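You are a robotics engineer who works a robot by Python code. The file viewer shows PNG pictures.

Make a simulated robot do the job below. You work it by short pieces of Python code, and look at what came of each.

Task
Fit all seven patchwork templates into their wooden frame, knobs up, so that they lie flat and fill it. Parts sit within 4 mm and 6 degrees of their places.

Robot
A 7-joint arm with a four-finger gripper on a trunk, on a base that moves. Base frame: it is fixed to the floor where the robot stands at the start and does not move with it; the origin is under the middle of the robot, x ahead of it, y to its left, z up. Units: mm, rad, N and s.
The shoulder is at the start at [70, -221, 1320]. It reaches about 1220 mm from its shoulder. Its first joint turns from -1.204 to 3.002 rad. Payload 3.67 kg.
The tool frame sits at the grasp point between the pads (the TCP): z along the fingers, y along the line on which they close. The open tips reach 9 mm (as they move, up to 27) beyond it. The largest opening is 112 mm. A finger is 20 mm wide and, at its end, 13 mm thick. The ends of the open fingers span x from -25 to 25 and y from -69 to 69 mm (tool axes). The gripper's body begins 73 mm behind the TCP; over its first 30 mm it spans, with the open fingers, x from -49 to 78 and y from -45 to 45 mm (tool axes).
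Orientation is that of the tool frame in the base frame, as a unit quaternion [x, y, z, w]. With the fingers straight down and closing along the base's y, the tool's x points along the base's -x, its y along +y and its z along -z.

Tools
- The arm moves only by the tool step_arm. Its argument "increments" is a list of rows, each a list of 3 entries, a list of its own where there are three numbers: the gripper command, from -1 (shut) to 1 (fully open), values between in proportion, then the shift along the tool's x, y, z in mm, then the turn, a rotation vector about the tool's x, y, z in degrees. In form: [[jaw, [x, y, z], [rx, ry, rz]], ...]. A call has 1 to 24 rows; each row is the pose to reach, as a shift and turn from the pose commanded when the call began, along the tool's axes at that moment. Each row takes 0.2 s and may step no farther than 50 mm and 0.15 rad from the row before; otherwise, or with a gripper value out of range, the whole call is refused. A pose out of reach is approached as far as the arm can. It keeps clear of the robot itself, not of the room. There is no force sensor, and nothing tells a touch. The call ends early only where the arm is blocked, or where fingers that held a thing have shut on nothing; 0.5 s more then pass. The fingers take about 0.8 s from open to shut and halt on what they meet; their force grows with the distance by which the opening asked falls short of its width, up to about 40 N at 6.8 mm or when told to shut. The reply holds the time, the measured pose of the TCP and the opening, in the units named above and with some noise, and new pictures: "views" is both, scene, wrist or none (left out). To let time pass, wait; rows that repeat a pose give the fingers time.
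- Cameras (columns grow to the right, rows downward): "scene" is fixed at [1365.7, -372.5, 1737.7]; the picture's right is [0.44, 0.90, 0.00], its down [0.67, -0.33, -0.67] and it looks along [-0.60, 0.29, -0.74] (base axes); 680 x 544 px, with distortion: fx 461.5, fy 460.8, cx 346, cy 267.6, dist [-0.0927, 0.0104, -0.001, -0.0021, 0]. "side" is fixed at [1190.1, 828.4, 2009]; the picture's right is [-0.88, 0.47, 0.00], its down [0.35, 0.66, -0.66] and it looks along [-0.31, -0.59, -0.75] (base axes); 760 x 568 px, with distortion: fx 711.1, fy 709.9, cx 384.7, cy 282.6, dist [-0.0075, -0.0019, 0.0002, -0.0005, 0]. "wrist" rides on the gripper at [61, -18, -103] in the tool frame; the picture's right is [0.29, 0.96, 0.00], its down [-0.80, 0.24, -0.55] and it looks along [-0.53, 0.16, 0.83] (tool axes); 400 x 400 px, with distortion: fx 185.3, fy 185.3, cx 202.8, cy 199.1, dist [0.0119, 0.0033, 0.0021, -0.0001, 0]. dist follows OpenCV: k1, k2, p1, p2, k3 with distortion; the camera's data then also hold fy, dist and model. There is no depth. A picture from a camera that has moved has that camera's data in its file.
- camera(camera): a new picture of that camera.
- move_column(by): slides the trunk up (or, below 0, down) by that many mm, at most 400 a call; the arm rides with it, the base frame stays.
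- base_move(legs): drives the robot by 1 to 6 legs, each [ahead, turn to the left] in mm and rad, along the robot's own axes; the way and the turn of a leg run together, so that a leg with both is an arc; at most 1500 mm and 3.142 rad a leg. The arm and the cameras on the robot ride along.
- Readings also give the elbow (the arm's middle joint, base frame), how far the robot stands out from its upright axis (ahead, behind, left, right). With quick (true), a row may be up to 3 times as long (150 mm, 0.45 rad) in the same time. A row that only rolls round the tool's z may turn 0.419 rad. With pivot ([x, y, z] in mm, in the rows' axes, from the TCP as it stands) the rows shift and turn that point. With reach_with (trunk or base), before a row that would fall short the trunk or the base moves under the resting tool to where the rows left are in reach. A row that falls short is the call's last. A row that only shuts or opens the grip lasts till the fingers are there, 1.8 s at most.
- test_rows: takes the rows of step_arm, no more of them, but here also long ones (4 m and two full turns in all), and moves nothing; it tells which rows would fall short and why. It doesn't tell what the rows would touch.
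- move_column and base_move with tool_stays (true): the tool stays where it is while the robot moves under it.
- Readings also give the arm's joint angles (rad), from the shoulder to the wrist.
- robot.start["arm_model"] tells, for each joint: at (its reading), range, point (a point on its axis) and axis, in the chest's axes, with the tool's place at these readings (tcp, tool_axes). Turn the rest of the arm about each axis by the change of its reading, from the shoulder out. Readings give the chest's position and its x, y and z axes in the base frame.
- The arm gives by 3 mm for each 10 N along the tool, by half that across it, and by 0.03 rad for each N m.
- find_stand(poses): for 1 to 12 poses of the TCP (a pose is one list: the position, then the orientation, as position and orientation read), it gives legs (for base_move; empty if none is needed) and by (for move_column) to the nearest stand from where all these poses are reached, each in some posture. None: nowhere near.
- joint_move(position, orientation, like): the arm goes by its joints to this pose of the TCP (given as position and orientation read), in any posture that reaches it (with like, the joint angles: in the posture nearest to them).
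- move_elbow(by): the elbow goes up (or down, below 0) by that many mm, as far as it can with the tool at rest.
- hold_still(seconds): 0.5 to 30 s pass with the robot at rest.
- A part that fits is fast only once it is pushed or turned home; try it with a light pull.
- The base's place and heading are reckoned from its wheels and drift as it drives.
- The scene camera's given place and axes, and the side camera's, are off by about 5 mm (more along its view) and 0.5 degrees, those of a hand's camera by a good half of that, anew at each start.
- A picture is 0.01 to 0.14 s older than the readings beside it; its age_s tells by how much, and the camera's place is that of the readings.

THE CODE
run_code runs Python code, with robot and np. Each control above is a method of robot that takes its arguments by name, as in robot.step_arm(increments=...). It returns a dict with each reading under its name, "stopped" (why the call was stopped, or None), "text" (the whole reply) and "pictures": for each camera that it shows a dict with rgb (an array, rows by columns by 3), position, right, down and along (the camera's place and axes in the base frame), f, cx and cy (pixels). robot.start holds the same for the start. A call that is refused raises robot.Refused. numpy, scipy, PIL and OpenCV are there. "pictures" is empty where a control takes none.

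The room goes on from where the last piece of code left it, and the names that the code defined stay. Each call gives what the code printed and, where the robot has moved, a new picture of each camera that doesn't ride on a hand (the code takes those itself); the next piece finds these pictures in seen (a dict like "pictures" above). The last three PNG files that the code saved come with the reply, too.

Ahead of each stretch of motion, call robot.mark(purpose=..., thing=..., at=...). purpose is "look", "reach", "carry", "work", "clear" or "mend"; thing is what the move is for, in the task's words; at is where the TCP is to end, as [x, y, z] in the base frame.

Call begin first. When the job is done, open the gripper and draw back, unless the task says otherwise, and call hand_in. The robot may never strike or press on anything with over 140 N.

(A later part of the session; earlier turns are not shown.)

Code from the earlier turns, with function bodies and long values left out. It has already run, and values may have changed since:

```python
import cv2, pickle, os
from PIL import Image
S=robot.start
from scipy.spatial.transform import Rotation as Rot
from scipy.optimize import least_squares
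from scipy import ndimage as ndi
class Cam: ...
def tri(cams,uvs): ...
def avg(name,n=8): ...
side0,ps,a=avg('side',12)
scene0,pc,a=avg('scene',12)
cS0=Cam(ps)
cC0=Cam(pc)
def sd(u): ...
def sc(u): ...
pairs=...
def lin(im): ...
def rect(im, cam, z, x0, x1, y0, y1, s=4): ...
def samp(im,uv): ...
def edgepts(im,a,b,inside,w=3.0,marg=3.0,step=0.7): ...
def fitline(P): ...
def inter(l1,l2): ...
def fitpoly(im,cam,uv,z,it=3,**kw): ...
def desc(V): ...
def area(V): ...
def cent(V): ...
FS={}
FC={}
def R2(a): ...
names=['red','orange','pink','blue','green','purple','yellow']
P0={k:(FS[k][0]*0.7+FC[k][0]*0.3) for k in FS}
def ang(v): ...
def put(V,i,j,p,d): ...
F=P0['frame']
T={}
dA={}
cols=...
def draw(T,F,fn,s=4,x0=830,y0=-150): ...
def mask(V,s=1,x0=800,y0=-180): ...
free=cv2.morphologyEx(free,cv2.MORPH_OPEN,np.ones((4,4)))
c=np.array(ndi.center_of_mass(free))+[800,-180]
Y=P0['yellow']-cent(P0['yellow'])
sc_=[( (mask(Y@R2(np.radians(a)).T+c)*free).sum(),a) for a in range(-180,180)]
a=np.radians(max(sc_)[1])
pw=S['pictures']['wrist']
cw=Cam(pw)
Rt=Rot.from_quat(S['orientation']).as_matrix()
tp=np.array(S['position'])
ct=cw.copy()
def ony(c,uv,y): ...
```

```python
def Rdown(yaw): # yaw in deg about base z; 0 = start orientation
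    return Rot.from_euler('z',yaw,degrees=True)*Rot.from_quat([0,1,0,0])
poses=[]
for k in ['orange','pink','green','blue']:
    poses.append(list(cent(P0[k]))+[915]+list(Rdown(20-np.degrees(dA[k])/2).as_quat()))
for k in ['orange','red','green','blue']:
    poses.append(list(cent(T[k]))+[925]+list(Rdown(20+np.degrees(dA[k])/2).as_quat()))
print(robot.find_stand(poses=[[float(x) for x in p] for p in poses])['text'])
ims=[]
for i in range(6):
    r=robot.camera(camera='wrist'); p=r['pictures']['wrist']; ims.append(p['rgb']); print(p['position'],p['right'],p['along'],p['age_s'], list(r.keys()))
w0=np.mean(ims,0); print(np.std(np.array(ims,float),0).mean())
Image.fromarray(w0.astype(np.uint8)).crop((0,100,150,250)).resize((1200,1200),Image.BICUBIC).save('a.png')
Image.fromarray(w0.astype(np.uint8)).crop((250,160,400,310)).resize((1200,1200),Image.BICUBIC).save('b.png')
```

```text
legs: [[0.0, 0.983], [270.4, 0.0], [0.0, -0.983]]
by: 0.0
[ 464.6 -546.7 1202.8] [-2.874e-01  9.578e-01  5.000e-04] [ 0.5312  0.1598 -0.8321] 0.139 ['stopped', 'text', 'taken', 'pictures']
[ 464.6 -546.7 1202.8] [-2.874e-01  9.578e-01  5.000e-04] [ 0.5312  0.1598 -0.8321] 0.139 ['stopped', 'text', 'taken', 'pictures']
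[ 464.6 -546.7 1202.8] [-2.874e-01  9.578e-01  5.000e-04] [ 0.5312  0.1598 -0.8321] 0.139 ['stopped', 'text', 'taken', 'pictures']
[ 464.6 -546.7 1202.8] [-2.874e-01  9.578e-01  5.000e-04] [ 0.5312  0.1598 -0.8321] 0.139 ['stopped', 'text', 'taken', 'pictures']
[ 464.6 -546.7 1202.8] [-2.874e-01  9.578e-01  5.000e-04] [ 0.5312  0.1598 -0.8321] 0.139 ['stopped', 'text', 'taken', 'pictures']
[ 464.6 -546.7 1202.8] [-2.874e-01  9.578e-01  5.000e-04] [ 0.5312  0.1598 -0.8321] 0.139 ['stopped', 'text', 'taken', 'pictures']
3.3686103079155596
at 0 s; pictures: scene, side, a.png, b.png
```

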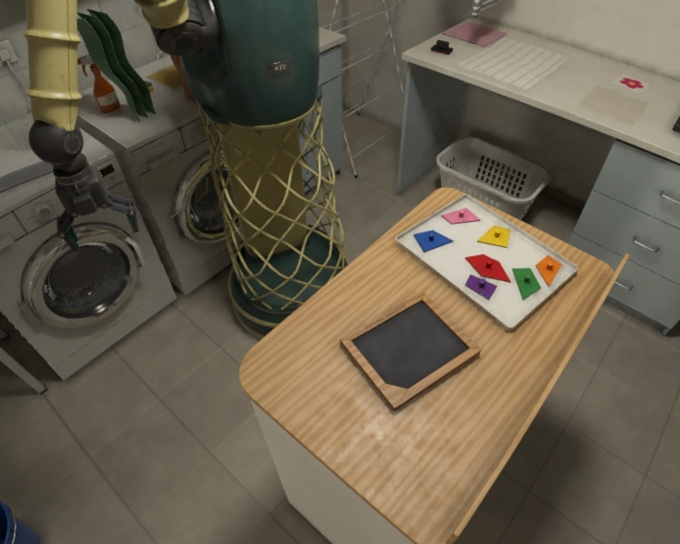

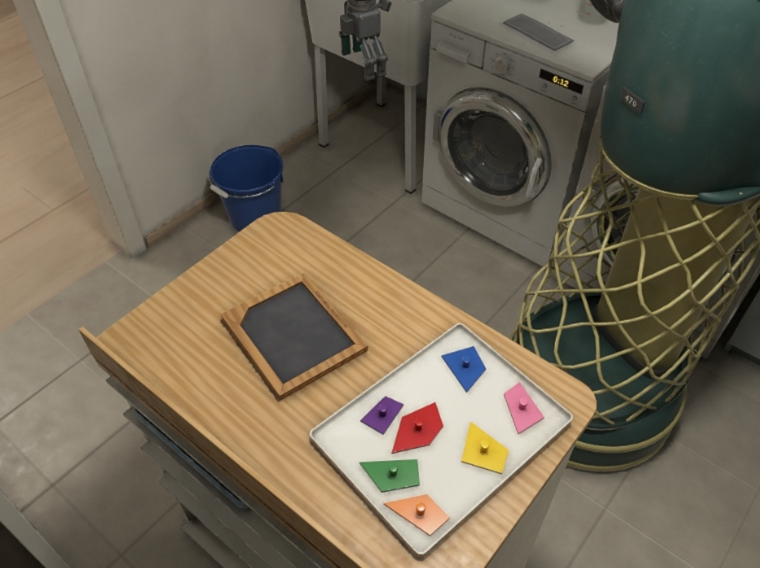

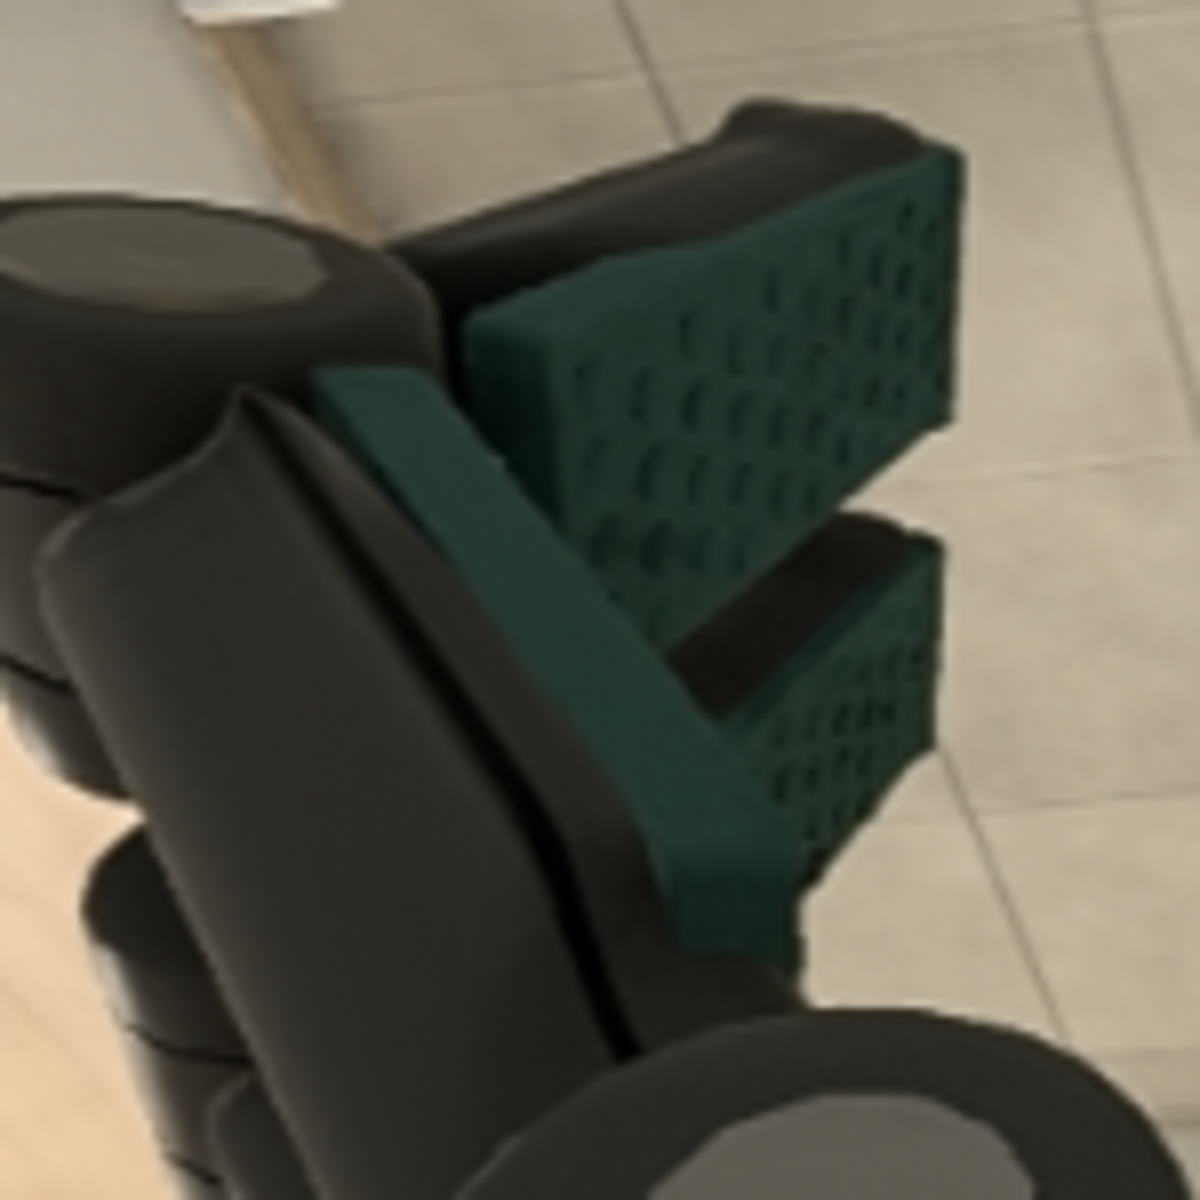

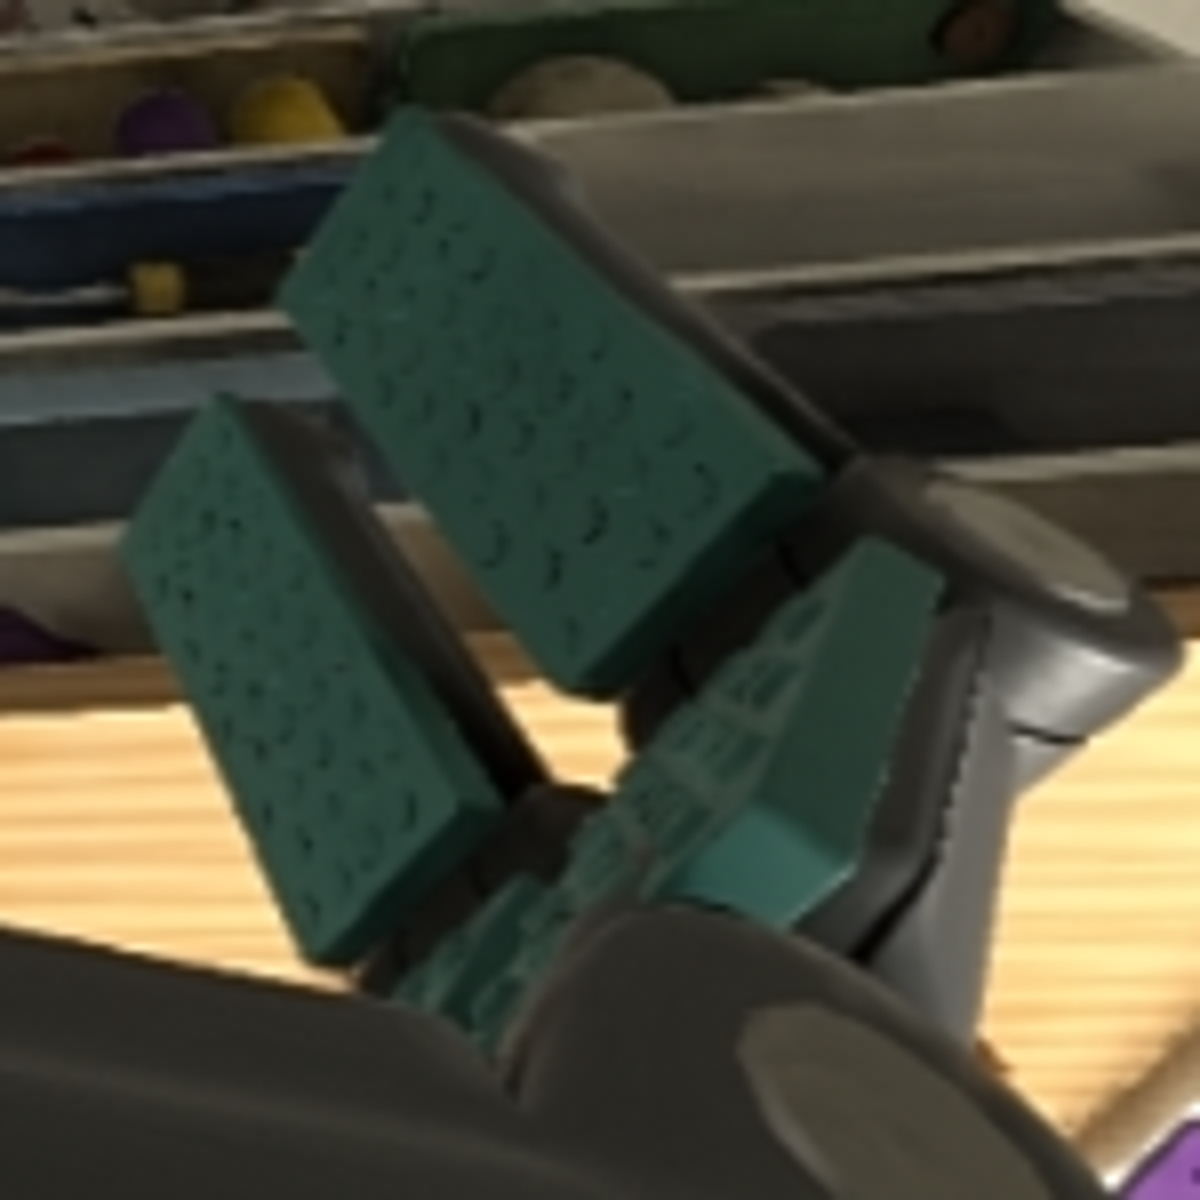

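```python
Lp=np.array([(965,153),(952,423),(944,542),(933,750),(545,345)])/8+[0,100]-.5
Rp=np.array([(397,107),(273,300),(217,397),(115,550),(778,468),(563,688),(462,815),(310,960)])/8+[250,160]-.5
def fres(v):
    c=ct.adj(v[:6]); a,b,zb,a2,b2,zt=v[6:]
    XL=np.array([(a,-56,zt),(b,-56,zt),(-b,-56,zt),(-a,-56,zt),(a2,-56,zb)])
    XR=np.array([(a,56,zt),(b,56,zt),(-b,56,zt),(-a,56,zt),(a2,56,zb),(b2,56,zb),(-b2,56,zb),(-a2,56,zb)])
    return np.r_[(c.proj(XL)-Lp).ravel()/.5,(c.proj(XR)-Rp).ravel()/.5,v[:3]/4,v[3:6]/0.005,(zt-9)/0.5]
o=least_squares(fres,np.r_[np.zeros(6),25,5,-38,25,5,9]); print(o.x.round(4),o.fun.round(1)); print(ct.adj(o.x[:6]).C)
AM=S['arm_model']
def fk(q):
    R=np.eye(3);t=np.zeros(3)
    for i in range(7):
        ax=np.array(AM['axis'][i]);ax/=np.linalg.norm(ax);p=np.array(AM['point'][i])
        Ri=Rot.from_rotvec(ax*(q[i]-AM['at'][i])).as_matrix(); t=t+R@(p-Ri@p); R=R@Ri
    return R@np.array(AM['tcp'])+t, R@np.array(AM['tool_axes']).T
def ik(p,R,q0):
    def f(q):
        a,B=fk(q); return np.r_[a-p,300*Rot.from_matrix(B@R.T).as_rotvec(),1.0*(q-q0)]
    return least_squares(f,q0).x
for leg in [(160,0.45),(150,0.6)]:
    h=leg[1]; b=np.array([np.sin(h),1-np.cos(h),0])*leg[0]/h+[0,0,1320]; Rb=Rot.from_euler('z',h).as_matrix()
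    print(leg,b, Rb@np.array(AM['tcp'])+b)
    for k in names:
        for P,sg in((P0,-1),(T,1)):
            p=np.r_[cent(P[k]),920]; R=Rdown(20+sg*np.degrees(dA[k])/2).as_matrix()
            print(k,ik(Rb.T@(p-b),Rb.T@R,np.array(AM['at'])).round(2))
```

```text
[-7.61240e+00 -1.74500e-01  3.08110e+00 -1.44000e-02 -1.80000e-03
 -2.50000e-03  2.44984e+01  5.09440e+00 -3.66335e+01  2.40929e+01
  5.73610e+00  8.95190e+00] [-1.3 -0.3 -1.3 -1.  -0.9 -0.3 -0.9 -1.3  2.4  1.6  1.2 -1.2  0.9 -0.2
  0.4 -1.6  1.3 -1.  -0.9 -1.   0.5  1.1 -1.6 -0.7 -0.7  4.1 -1.9 -0.
  0.8 -2.9 -0.4 -0.5 -0.1]
[  54.58759358  -18.07452231 -100.01886776]
(160, 0.45) [ 154.65441213   35.39658583 1320.        ] [ 858.18107916 -210.80349293 1100.7       ]
red [ 2.16 -0.22  0.1   1.77  0.11 -0.38 -1.15]
red [ 2.06 -0.   -0.49  1.74  0.9  -0.56  0.42]
orange [ 1.98 -0.57 -0.3   1.33  0.75 -0.78  0.67]
orange [ 2.23  0.28 -0.25  1.93  0.11 -0.27 -1.12]
pink [ 2.34 -0.59  0.2   2.    0.88 -0.31 -0.08]
pink [ 2.2   0.12 -0.24  1.96  0.48 -0.27 -0.69]
blue [ 2.27 -0.26  0.16  2.16  0.46 -0.1  -0.7 ]
blue [ 2.16 -0.1  -0.27  1.92  0.83 -0.38 -0.12]
green [ 2.06 -0.26  0.02  1.49  0.19 -0.57 -1.11]
green [ 2.05 -0.19 -0.41  1.71  0.91 -0.59  0.54]
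purple [ 2.13 -0.4  -0.21  1.76  0.85 -0.52  0.22]
purple [ 2.12  0.14 -0.21  1.68  0.24 -0.45 -1.01]
yellow [ 2.22 -0.55  0.04  1.75  0.67 -0.47 -0.25]
yellow [ 2.14  0.05 -0.3   1.82  0.61 -0.41 -0.45]
(150, 0.6) [ 141.16061835   43.66609627 1320.        ] [ 873.57911925  -94.63570972 1100.7       ]
red [ 2.17 -0.06  0.01  1.85  0.09 -0.33 -1.17]
red [ 2.08  0.17 -0.58  1.77  0.91 -0.54  0.36]
orange [ 1.99 -0.42 -0.35  1.43  0.78 -0.73  0.6 ]
orange [ 2.29  0.45 -0.38  1.96  0.08 -0.25 -1.14]
pink [ 2.29 -0.42  0.11  2.08  0.9  -0.23 -0.16]
pink [ 2.24  0.29 -0.35  2.    0.45 -0.24 -0.73]
blue [ 2.26 -0.09  0.06  2.23  0.44 -0.03 -0.72]
blue [ 2.18  0.09 -0.36  1.96  0.83 -0.34 -0.19]
green [ 2.08 -0.09 -0.04  1.57  0.17 -0.51 -1.13]
green [ 2.06 -0.02 -0.49  1.76  0.93 -0.55  0.46]
purple [ 2.12 -0.22 -0.28  1.83  0.87 -0.47  0.14]
purple [ 2.16  0.31 -0.31  1.72  0.21 -0.42 -1.04]
yellow [ 2.19 -0.39 -0.03  1.84  0.68 -0.41 -0.31]
yellow [ 2.17  0.22 -0.4   1.86  0.59 -0.37 -0.5 ]
at 0 s; pictures: none, as the robot has not moved
```

```python
LOG=[]
def shot(r,tag,n=6):
    ims=[]
    for i in range(n):
        p=robot.camera(camera='wrist')['pictures']['wrist']; ims.append(p['rgb'].astype(np.float32))
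    d=dict(tag=tag,im=np.mean(ims,0),p={k:v for k,v in p.items() if k!='rgb'},pos=np.array(r['position']),q=np.array(r['orientation']),gap=r['finger_gap'],j=np.array(r['joint angles']),cmd=(CMD['p'].copy(),CMD['R']),chest=r['chest position'],cax=r['chest axes'])
    LOG.append(d); return d
def show(im,fn='w.png',s=3,box=None):
    I=Image.fromarray(np.clip(im,0,255).astype(np.uint8))
    if box: I=I.crop(box)
    I.resize((I.width*s,I.height*s),Image.BICUBIC).save(fn)
robot.mark(purpose='reach',thing='patchwork templates',at=[785,-85,1100])
r=robot.base_move(legs=[[50,0.65]])
print(r['text'])
CMD=dict(p=np.array(r['position'],float),R=Rot.from_quat(r['orientation']),jaw=1.0)
d=shot(r,'base'); show(d['im']); print(d['p'])
```

```text
time: 2.3
position: [785.8, -81.6, 1100.3]
orientation: [-0.323, 0.946, 0.0, 0.0]
finger_gap: 112.0
joint angles: [2.597, 0.209, -0.571, 2.129, 0.293, -0.464, -0.855]
elbow: [545.4, -39.7, 1734.6]
trunk travel left (down, up): [-768.0, 72.0]
robot x, y, heading: [47.6, 15.0, 0.66]
stands out: [595.0, 280.0, 300.0, 607.0]
chest position: [47.1, 15.2, 1319.4]
chest axes: [[0.7917, 0.6109, 0.0001], [-0.6109, 0.7917, 0.0007], [0.0004, -0.0006, 1.0]]
{'position': array([ 749.6, -132. , 1202.8]), 'right': array([-0.8126,  0.5828,  0.0013]), 'down': array([0.4862, 0.6768, 0.5527]), 'along': array([ 0.3212,  0.4498, -0.8334]), 'f': 185.3, 'cx': 202.8, 'cy': 199.1, 'fy': 185.3, 'dist': array([ 0.0119,  0.0033,  0.0021, -0.0001,  0.    ]), 'model': 'radial', 'age_s': 0.114}
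at 2 s; pictures: scene, side, w.png
```

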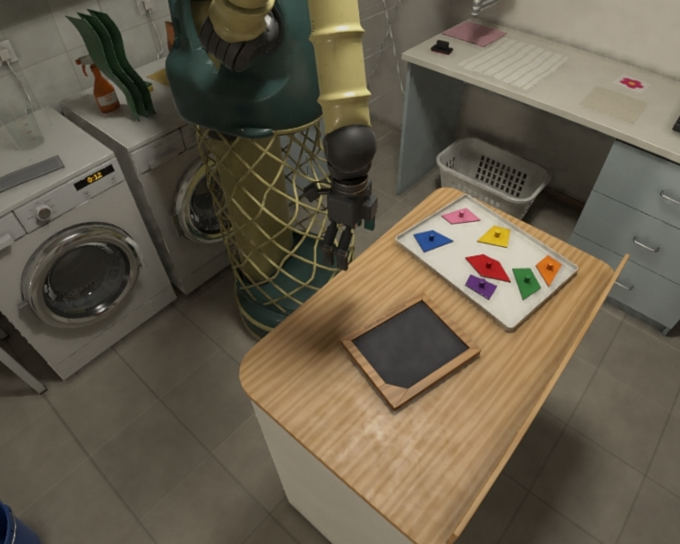

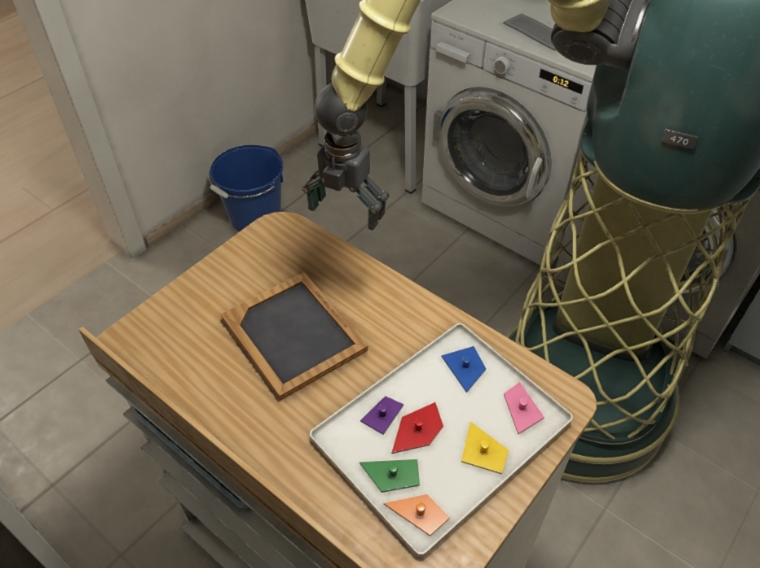

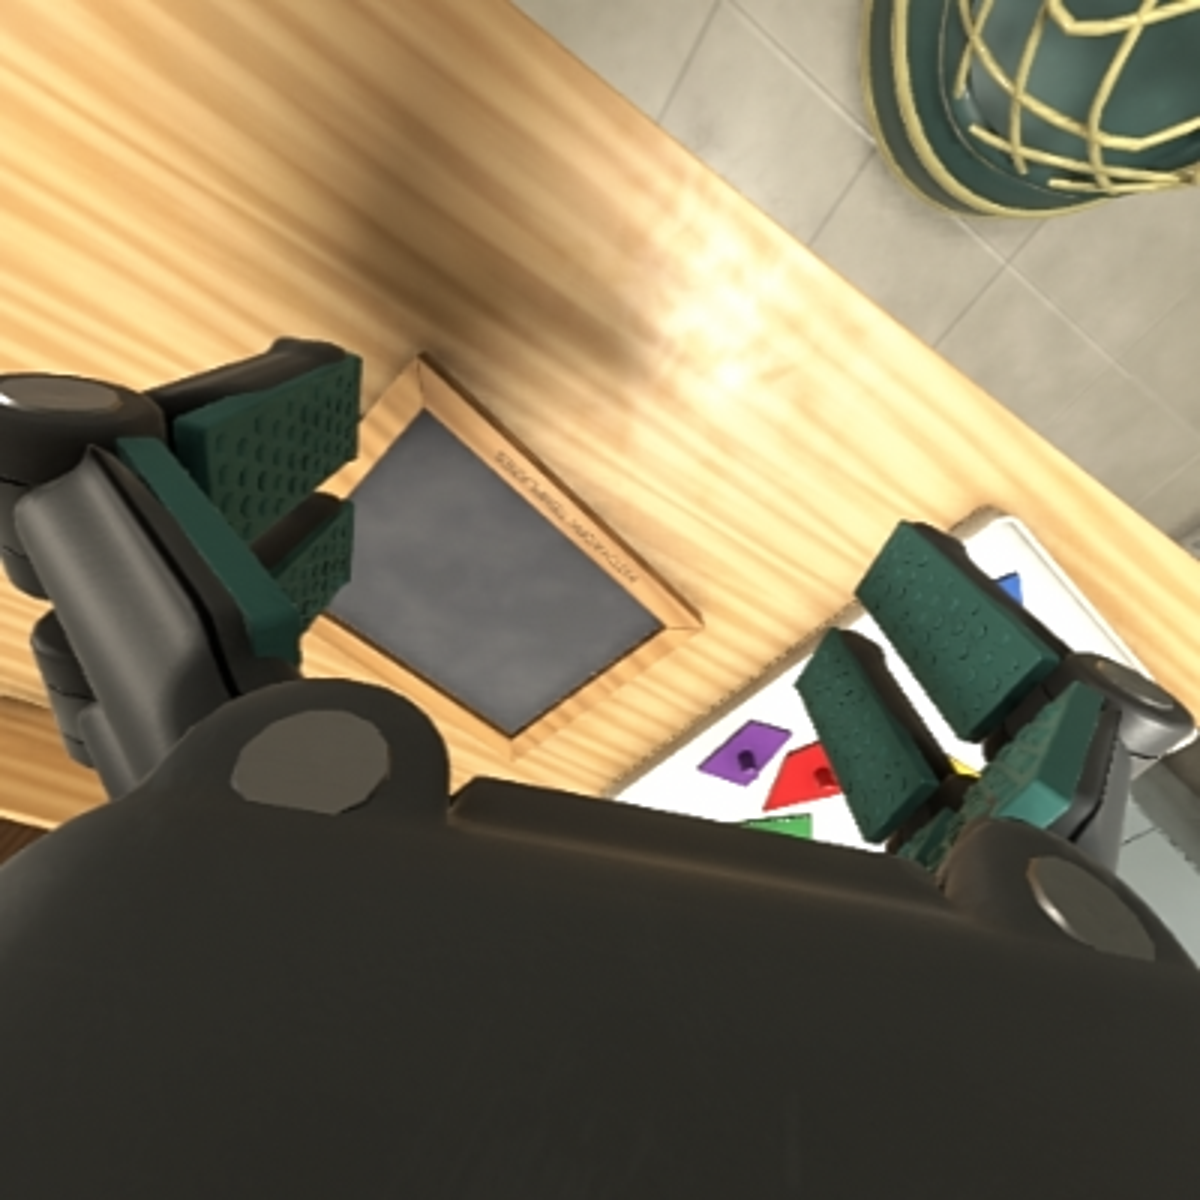

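```python
CMD=dict(p=np.array([785.8,-81.6,1100.0]),R=Rdown(37.7),yaw=37.7,jaw=1.0)
LOG[0]['cmd']=(CMD['p'].copy(),CMD['R'])
CT=ct.adj(o.x[:6])
def wcam(p,R,c=None):
    c=(c or CT).copy(); M=R.as_matrix(); c.C=p+M@c.C; c.R=c.R@M.T; return c
def overlay(im,cam,polys,fn='w.png',s=3,box=None):
    I=np.array(Image.fromarray(np.clip(im,0,255).astype(np.uint8)).resize((im.shape[1]*s,im.shape[0]*s),Image.BICUBIC))
    for V,z,col in polys:
        n=len(V); P=np.concatenate([np.linspace(V[i],V[(i+1)%n],8)[:-1] for i in range(n)])
        X=np.c_[P,np.full(len(P),z)]
        if ((X-cam.C)@cam.R[2]).min()<20: continue
        uv=(cam.proj(X)+.5)*s-.5
        if abs(uv).max()>1e5: continue
        cv2.polylines(I,[np.round(uv*16).astype(np.int32)],True,col,1,cv2.LINE_AA,4)
    if box: I=I[box[1]*s:box[3]*s,box[0]*s:box[2]*s]
    if fn: Image.fromarray(I).save(fn)
    return I
allp=lambda:[(P0[k],902.5 if k=='frame' else 887.5,(0,255,255) if k=='frame' else cols[k]) for k in P0]
ims=[overlay(LOG[0]['im'],wcam(np.array(p,float),Rdown(y)),allp(),None,2) for p,y in [(CMD['p'],37.7),((940,-20,1020),10),((850,250,1010),-25),((905,400,960),-50)]]
Image.fromarray(np.vstack([np.hstack(ims[:2]),np.hstack(ims[2:])])).save('a.png')
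```

```text
at 2 s; pictures: a.png
```

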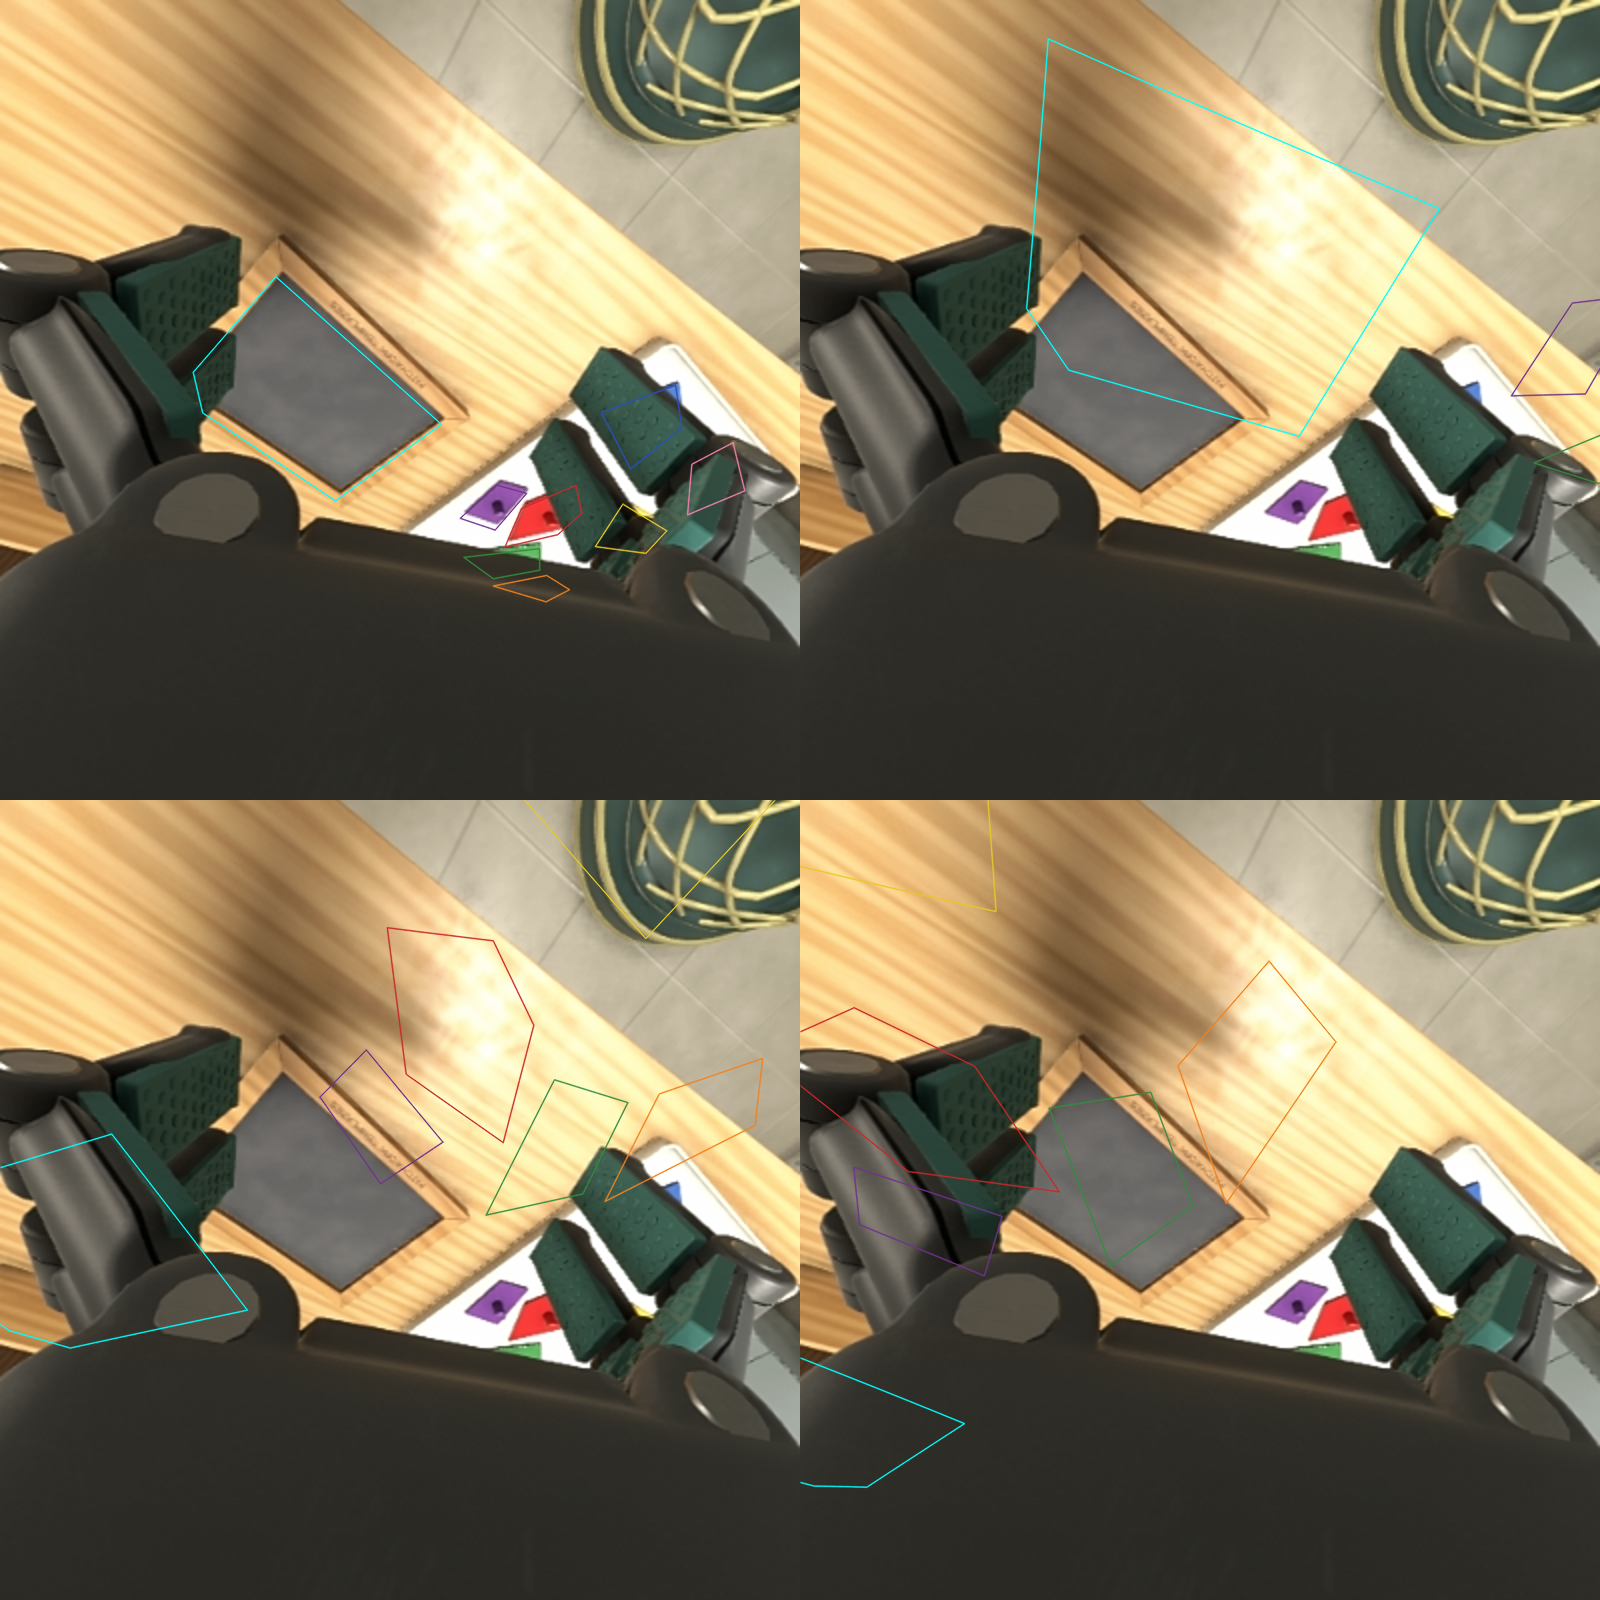

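```python
def jaw(g): return float(np.clip(g/56.-1,-1,1))
def mkrows(poses):
    M=CMD['R'].as_matrix(); rows=[]
    for p,yaw,j in poses:
        rv=(CMD['R'].inv()*Rdown(yaw)).as_rotvec(degrees=True)
        rows.append([float(j),[float(x) for x in (np.array(p)-CMD['p'])@M],[float(x) for x in rv]])
    return rows
def run(poses,test=False):
    rows=mkrows(poses)
    if test: return robot.test_rows(increments=rows)
    r=robot.step_arm(increments=rows)
    p,yaw,j=poses[-1]; CMD.update(p=np.array(p,float),yaw=yaw,R=Rdown(yaw),jaw=j)
    if r['stopped']: print('STOPPED',r['text'])
    print('t',r['time'],'pos',r['position'],'cmd',CMD['p'].round(1),round(yaw,2),'gap',r['finger_gap'],'rot err',(Rot.from_quat(r['orientation'])*CMD['R'].inv()).as_rotvec(degrees=True).round(2),'j',r['joint angles'],'chest',r['chest position'])
    return r
from math import comb
def path(ctrl,yaw,j=None,vmax=42,wmax=8.2,nmin=2,yw=(0,1),jw=(0,1)):
    P=np.array([CMD['p']]+[np.array(c,float) for c in ctrl]); m=len(P)-1
    t=np.linspace(0,1,400); B=sum(comb(m,i)*(t**i*(1-t)**(m-i))[:,None]*P[i] for i in range(m+1))
    s=np.r_[0,np.cumsum(np.linalg.norm(np.diff(B,axis=0),axis=1))]; s=s/max(s[-1],1e-9)
    j=CMD['jaw'] if j is None else j
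    def ease(u,a=0.25):
        u=np.clip(u,0,1); v=1/(1-a)
        return np.where(u<a,v*u*u/(2*a),np.where(u>1-a,1-v*(1-u)**2/(2*a),v*(u-a/2)))
    for n in range(nmin,80):
        u=np.arange(n+1)/n; e=ease(u)
        Q=np.stack([np.interp(e,s,B[:,i]) for i in range(3)],1)
        Y=CMD['yaw']+(yaw-CMD['yaw'])*ease((u-yw[0])/(yw[1]-yw[0]),0.12)
        J=CMD['jaw']+(j-CMD['jaw'])*np.clip((u-jw[0])/(jw[1]-jw[0]),0,1)
        if np.linalg.norm(np.diff(Q,axis=0),axis=1).max()<=vmax and abs(np.diff(Y)).max()<=wmax: break
    return [(Q[i],float(Y[i]),float(J[i])) for i in range(1,n+1)]
ps_=path([(915,-25,1020)],10)
print(len(ps_),run(ps_,True)['text'])
robot.mark(purpose='look',thing='wooden frame',at=[915,-25,1020])
r=run(ps_); d=shot(r,'overframe',10); show(d['im']); print(d['p'])
```

```text
6 every row is in reach
t 4.1 pos [915.6, -23.9, 1019.2] cmd [ 915.  -25. 1020.] 10.0 gap 112.0 rot err [-0.11 -0.01  0.21] j [2.272, 0.187, -0.529, 1.772, 0.527, -0.59, -0.457] chest [47.1, 15.6, 1319.2]
{'position': array([ 859.7,  -52.3, 1123.4]), 'right': array([-0.4521,  0.8919, -0.001 ]), 'down': array([0.7427, 0.377 , 0.5535]), 'along': array([ 0.4941,  0.2496, -0.8328]), 'f': 185.3, 'cx': 202.8, 'cy': 199.1, 'fy': 185.3, 'dist': array([ 0.0119,  0.0033,  0.0021, -0.0001,  0.    ]), 'model': 'radial', 'age_s': 0.114}
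at 4 s; pictures: scene, side, w.png
```

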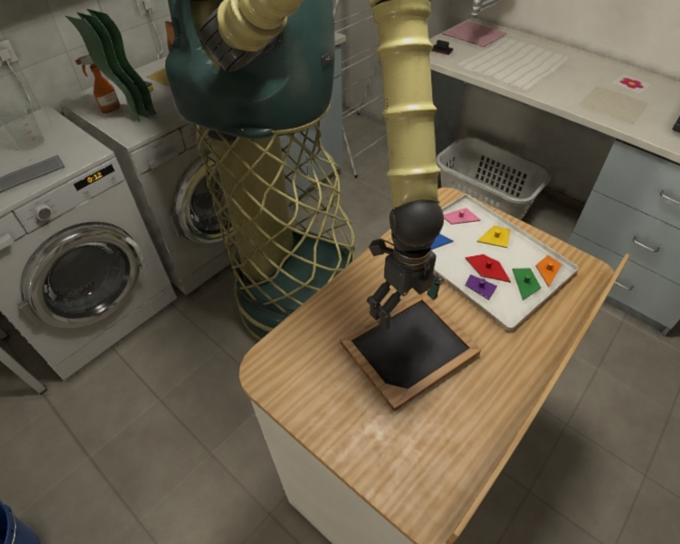

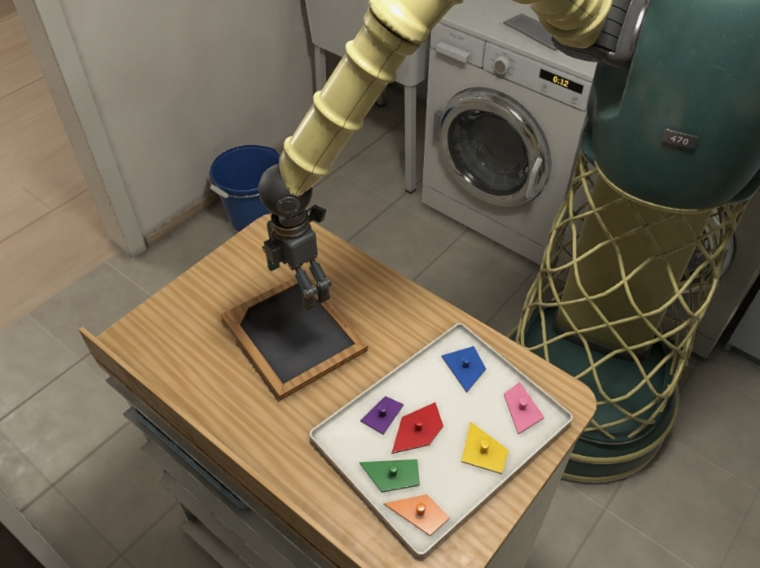

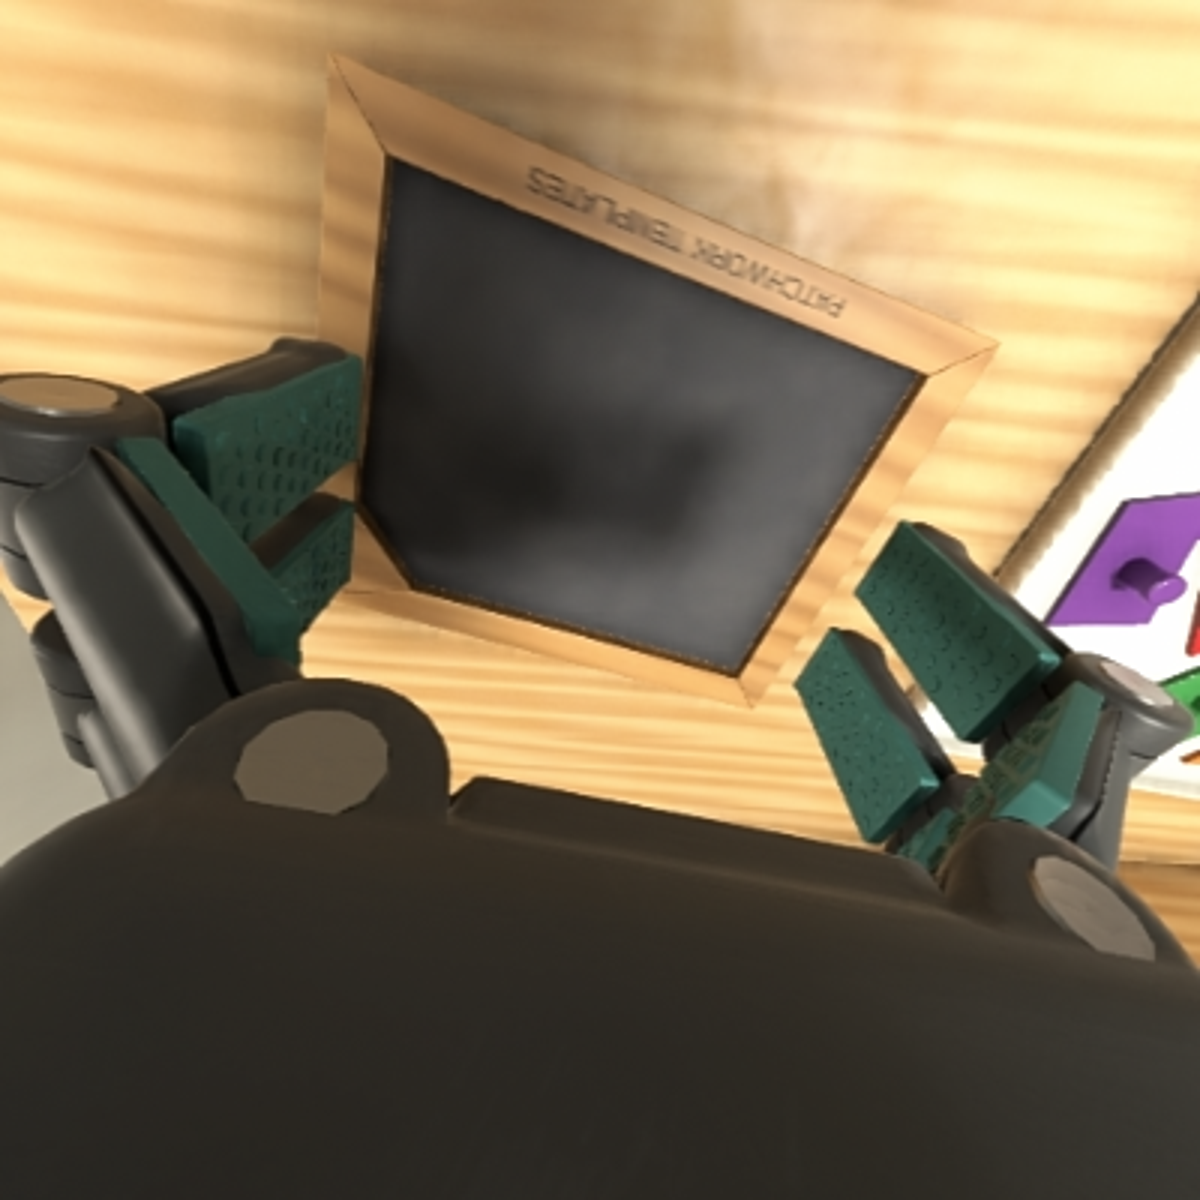

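```python
ims=[overlay(LOG[1]['im'],wcam(np.array(p,float),Rdown(y)),allp(),None,2) for p,y in [(CMD['p'],10),((810,220,1010),50),((800,240,1000),55),((700,225,985),50)]]
Image.fromarray(np.vstack([np.hstack(ims[:2]),np.hstack(ims[2:])])).save('a.png')
for d in LOG:
    c=Cam(d['p']); M=Rot.from_quat(d['q']).as_matrix(); print((c.C-d['pos'])@M, Rot.from_matrix(c.R@M@ct.R.T).as_rotvec(degrees=True))
```

```text
[  59.46439142  -17.73657672 -102.5       ] [-0.13524159 -0.010297   -0.0689421 ]
[  60.06821743  -18.24656809 -104.1531661 ] [-0.03693176 -0.00047232 -0.04290849]
at 4 s; pictures: a.png
```

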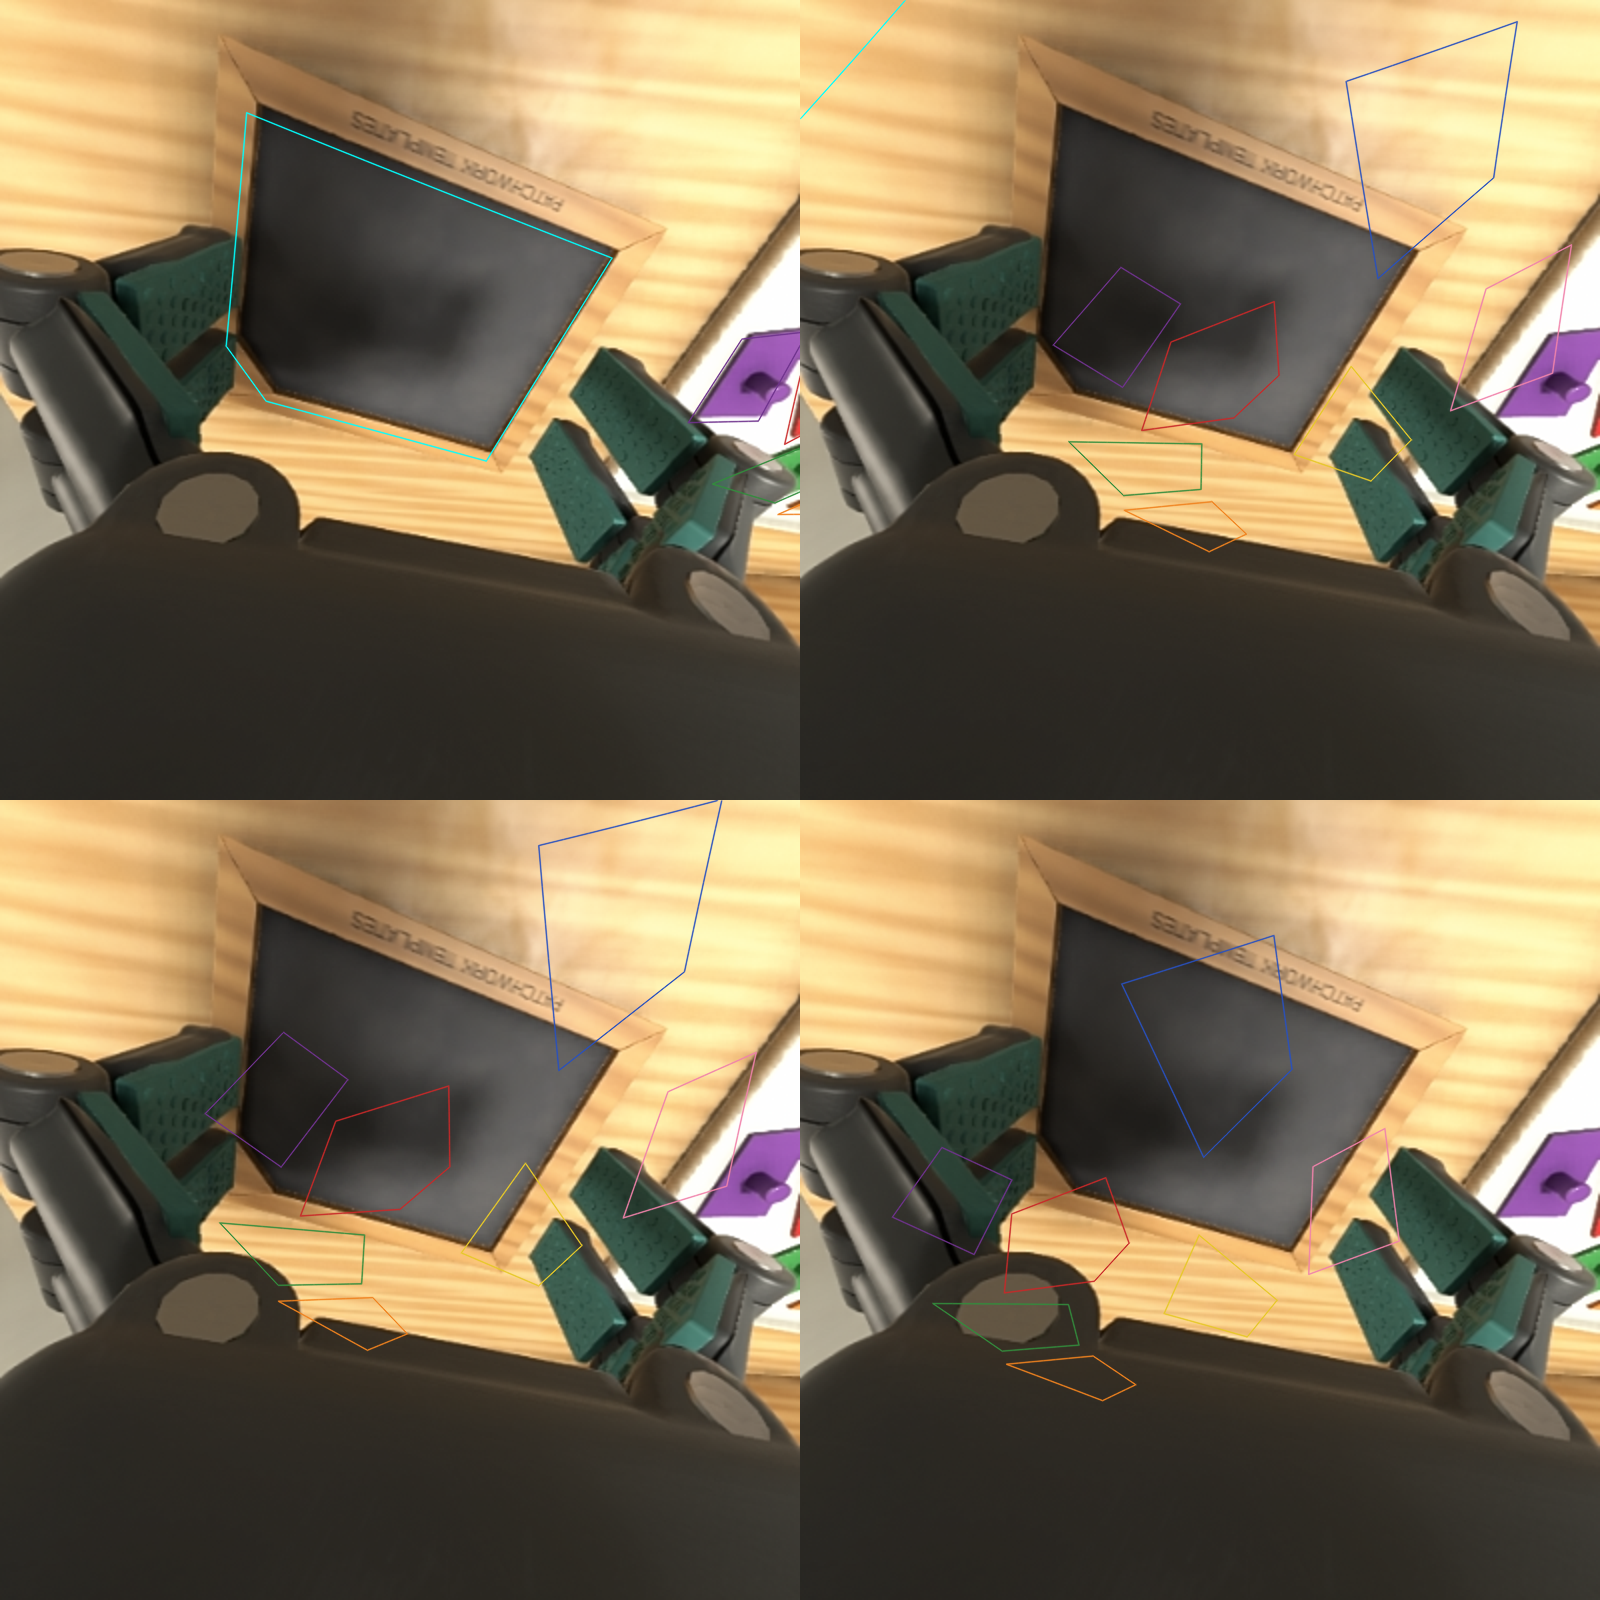

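```python
robot.mark(purpose='reach',thing='blue patchwork template',at=[690,210,975])
r=run(path([(900,180,1015),(820,255,1005)],55)); d=shot(r,'overtray',10); show(d['im'],'a.png'); print(d['p']['position'])
r=run(path([(760,250,1000),(690,210,975)],45)); d=shot(r,'overblue',10); show(d['im'],'b.png'); print(d['p']['position'])
```

```text
t 6.6 pos [820.7, 255.8, 1004.7] cmd [ 820.  255. 1005.] 55.0 gap 112.0 rot err [-0.26  0.25 -0.23] j [2.25, -0.079, -0.19, 1.745, 0.377, -0.557, -0.686] chest [47.1, 15.5, 1319.6]
[ 800.1  196.8 1110.1]
t 8.9 pos [689.8, 209.7, 974.1] cmd [690. 210. 975.] 45.0 gap 112.0 rot err [0.17 0.19 0.03] j [2.323, -0.086, -0.096, 2.072, 0.478, -0.288, -0.595] chest [46.5, 15.1, 1321.2]
[ 661.3  155.3 1079.6]
at 9 s; pictures: scene, side, a.png, b.png
```

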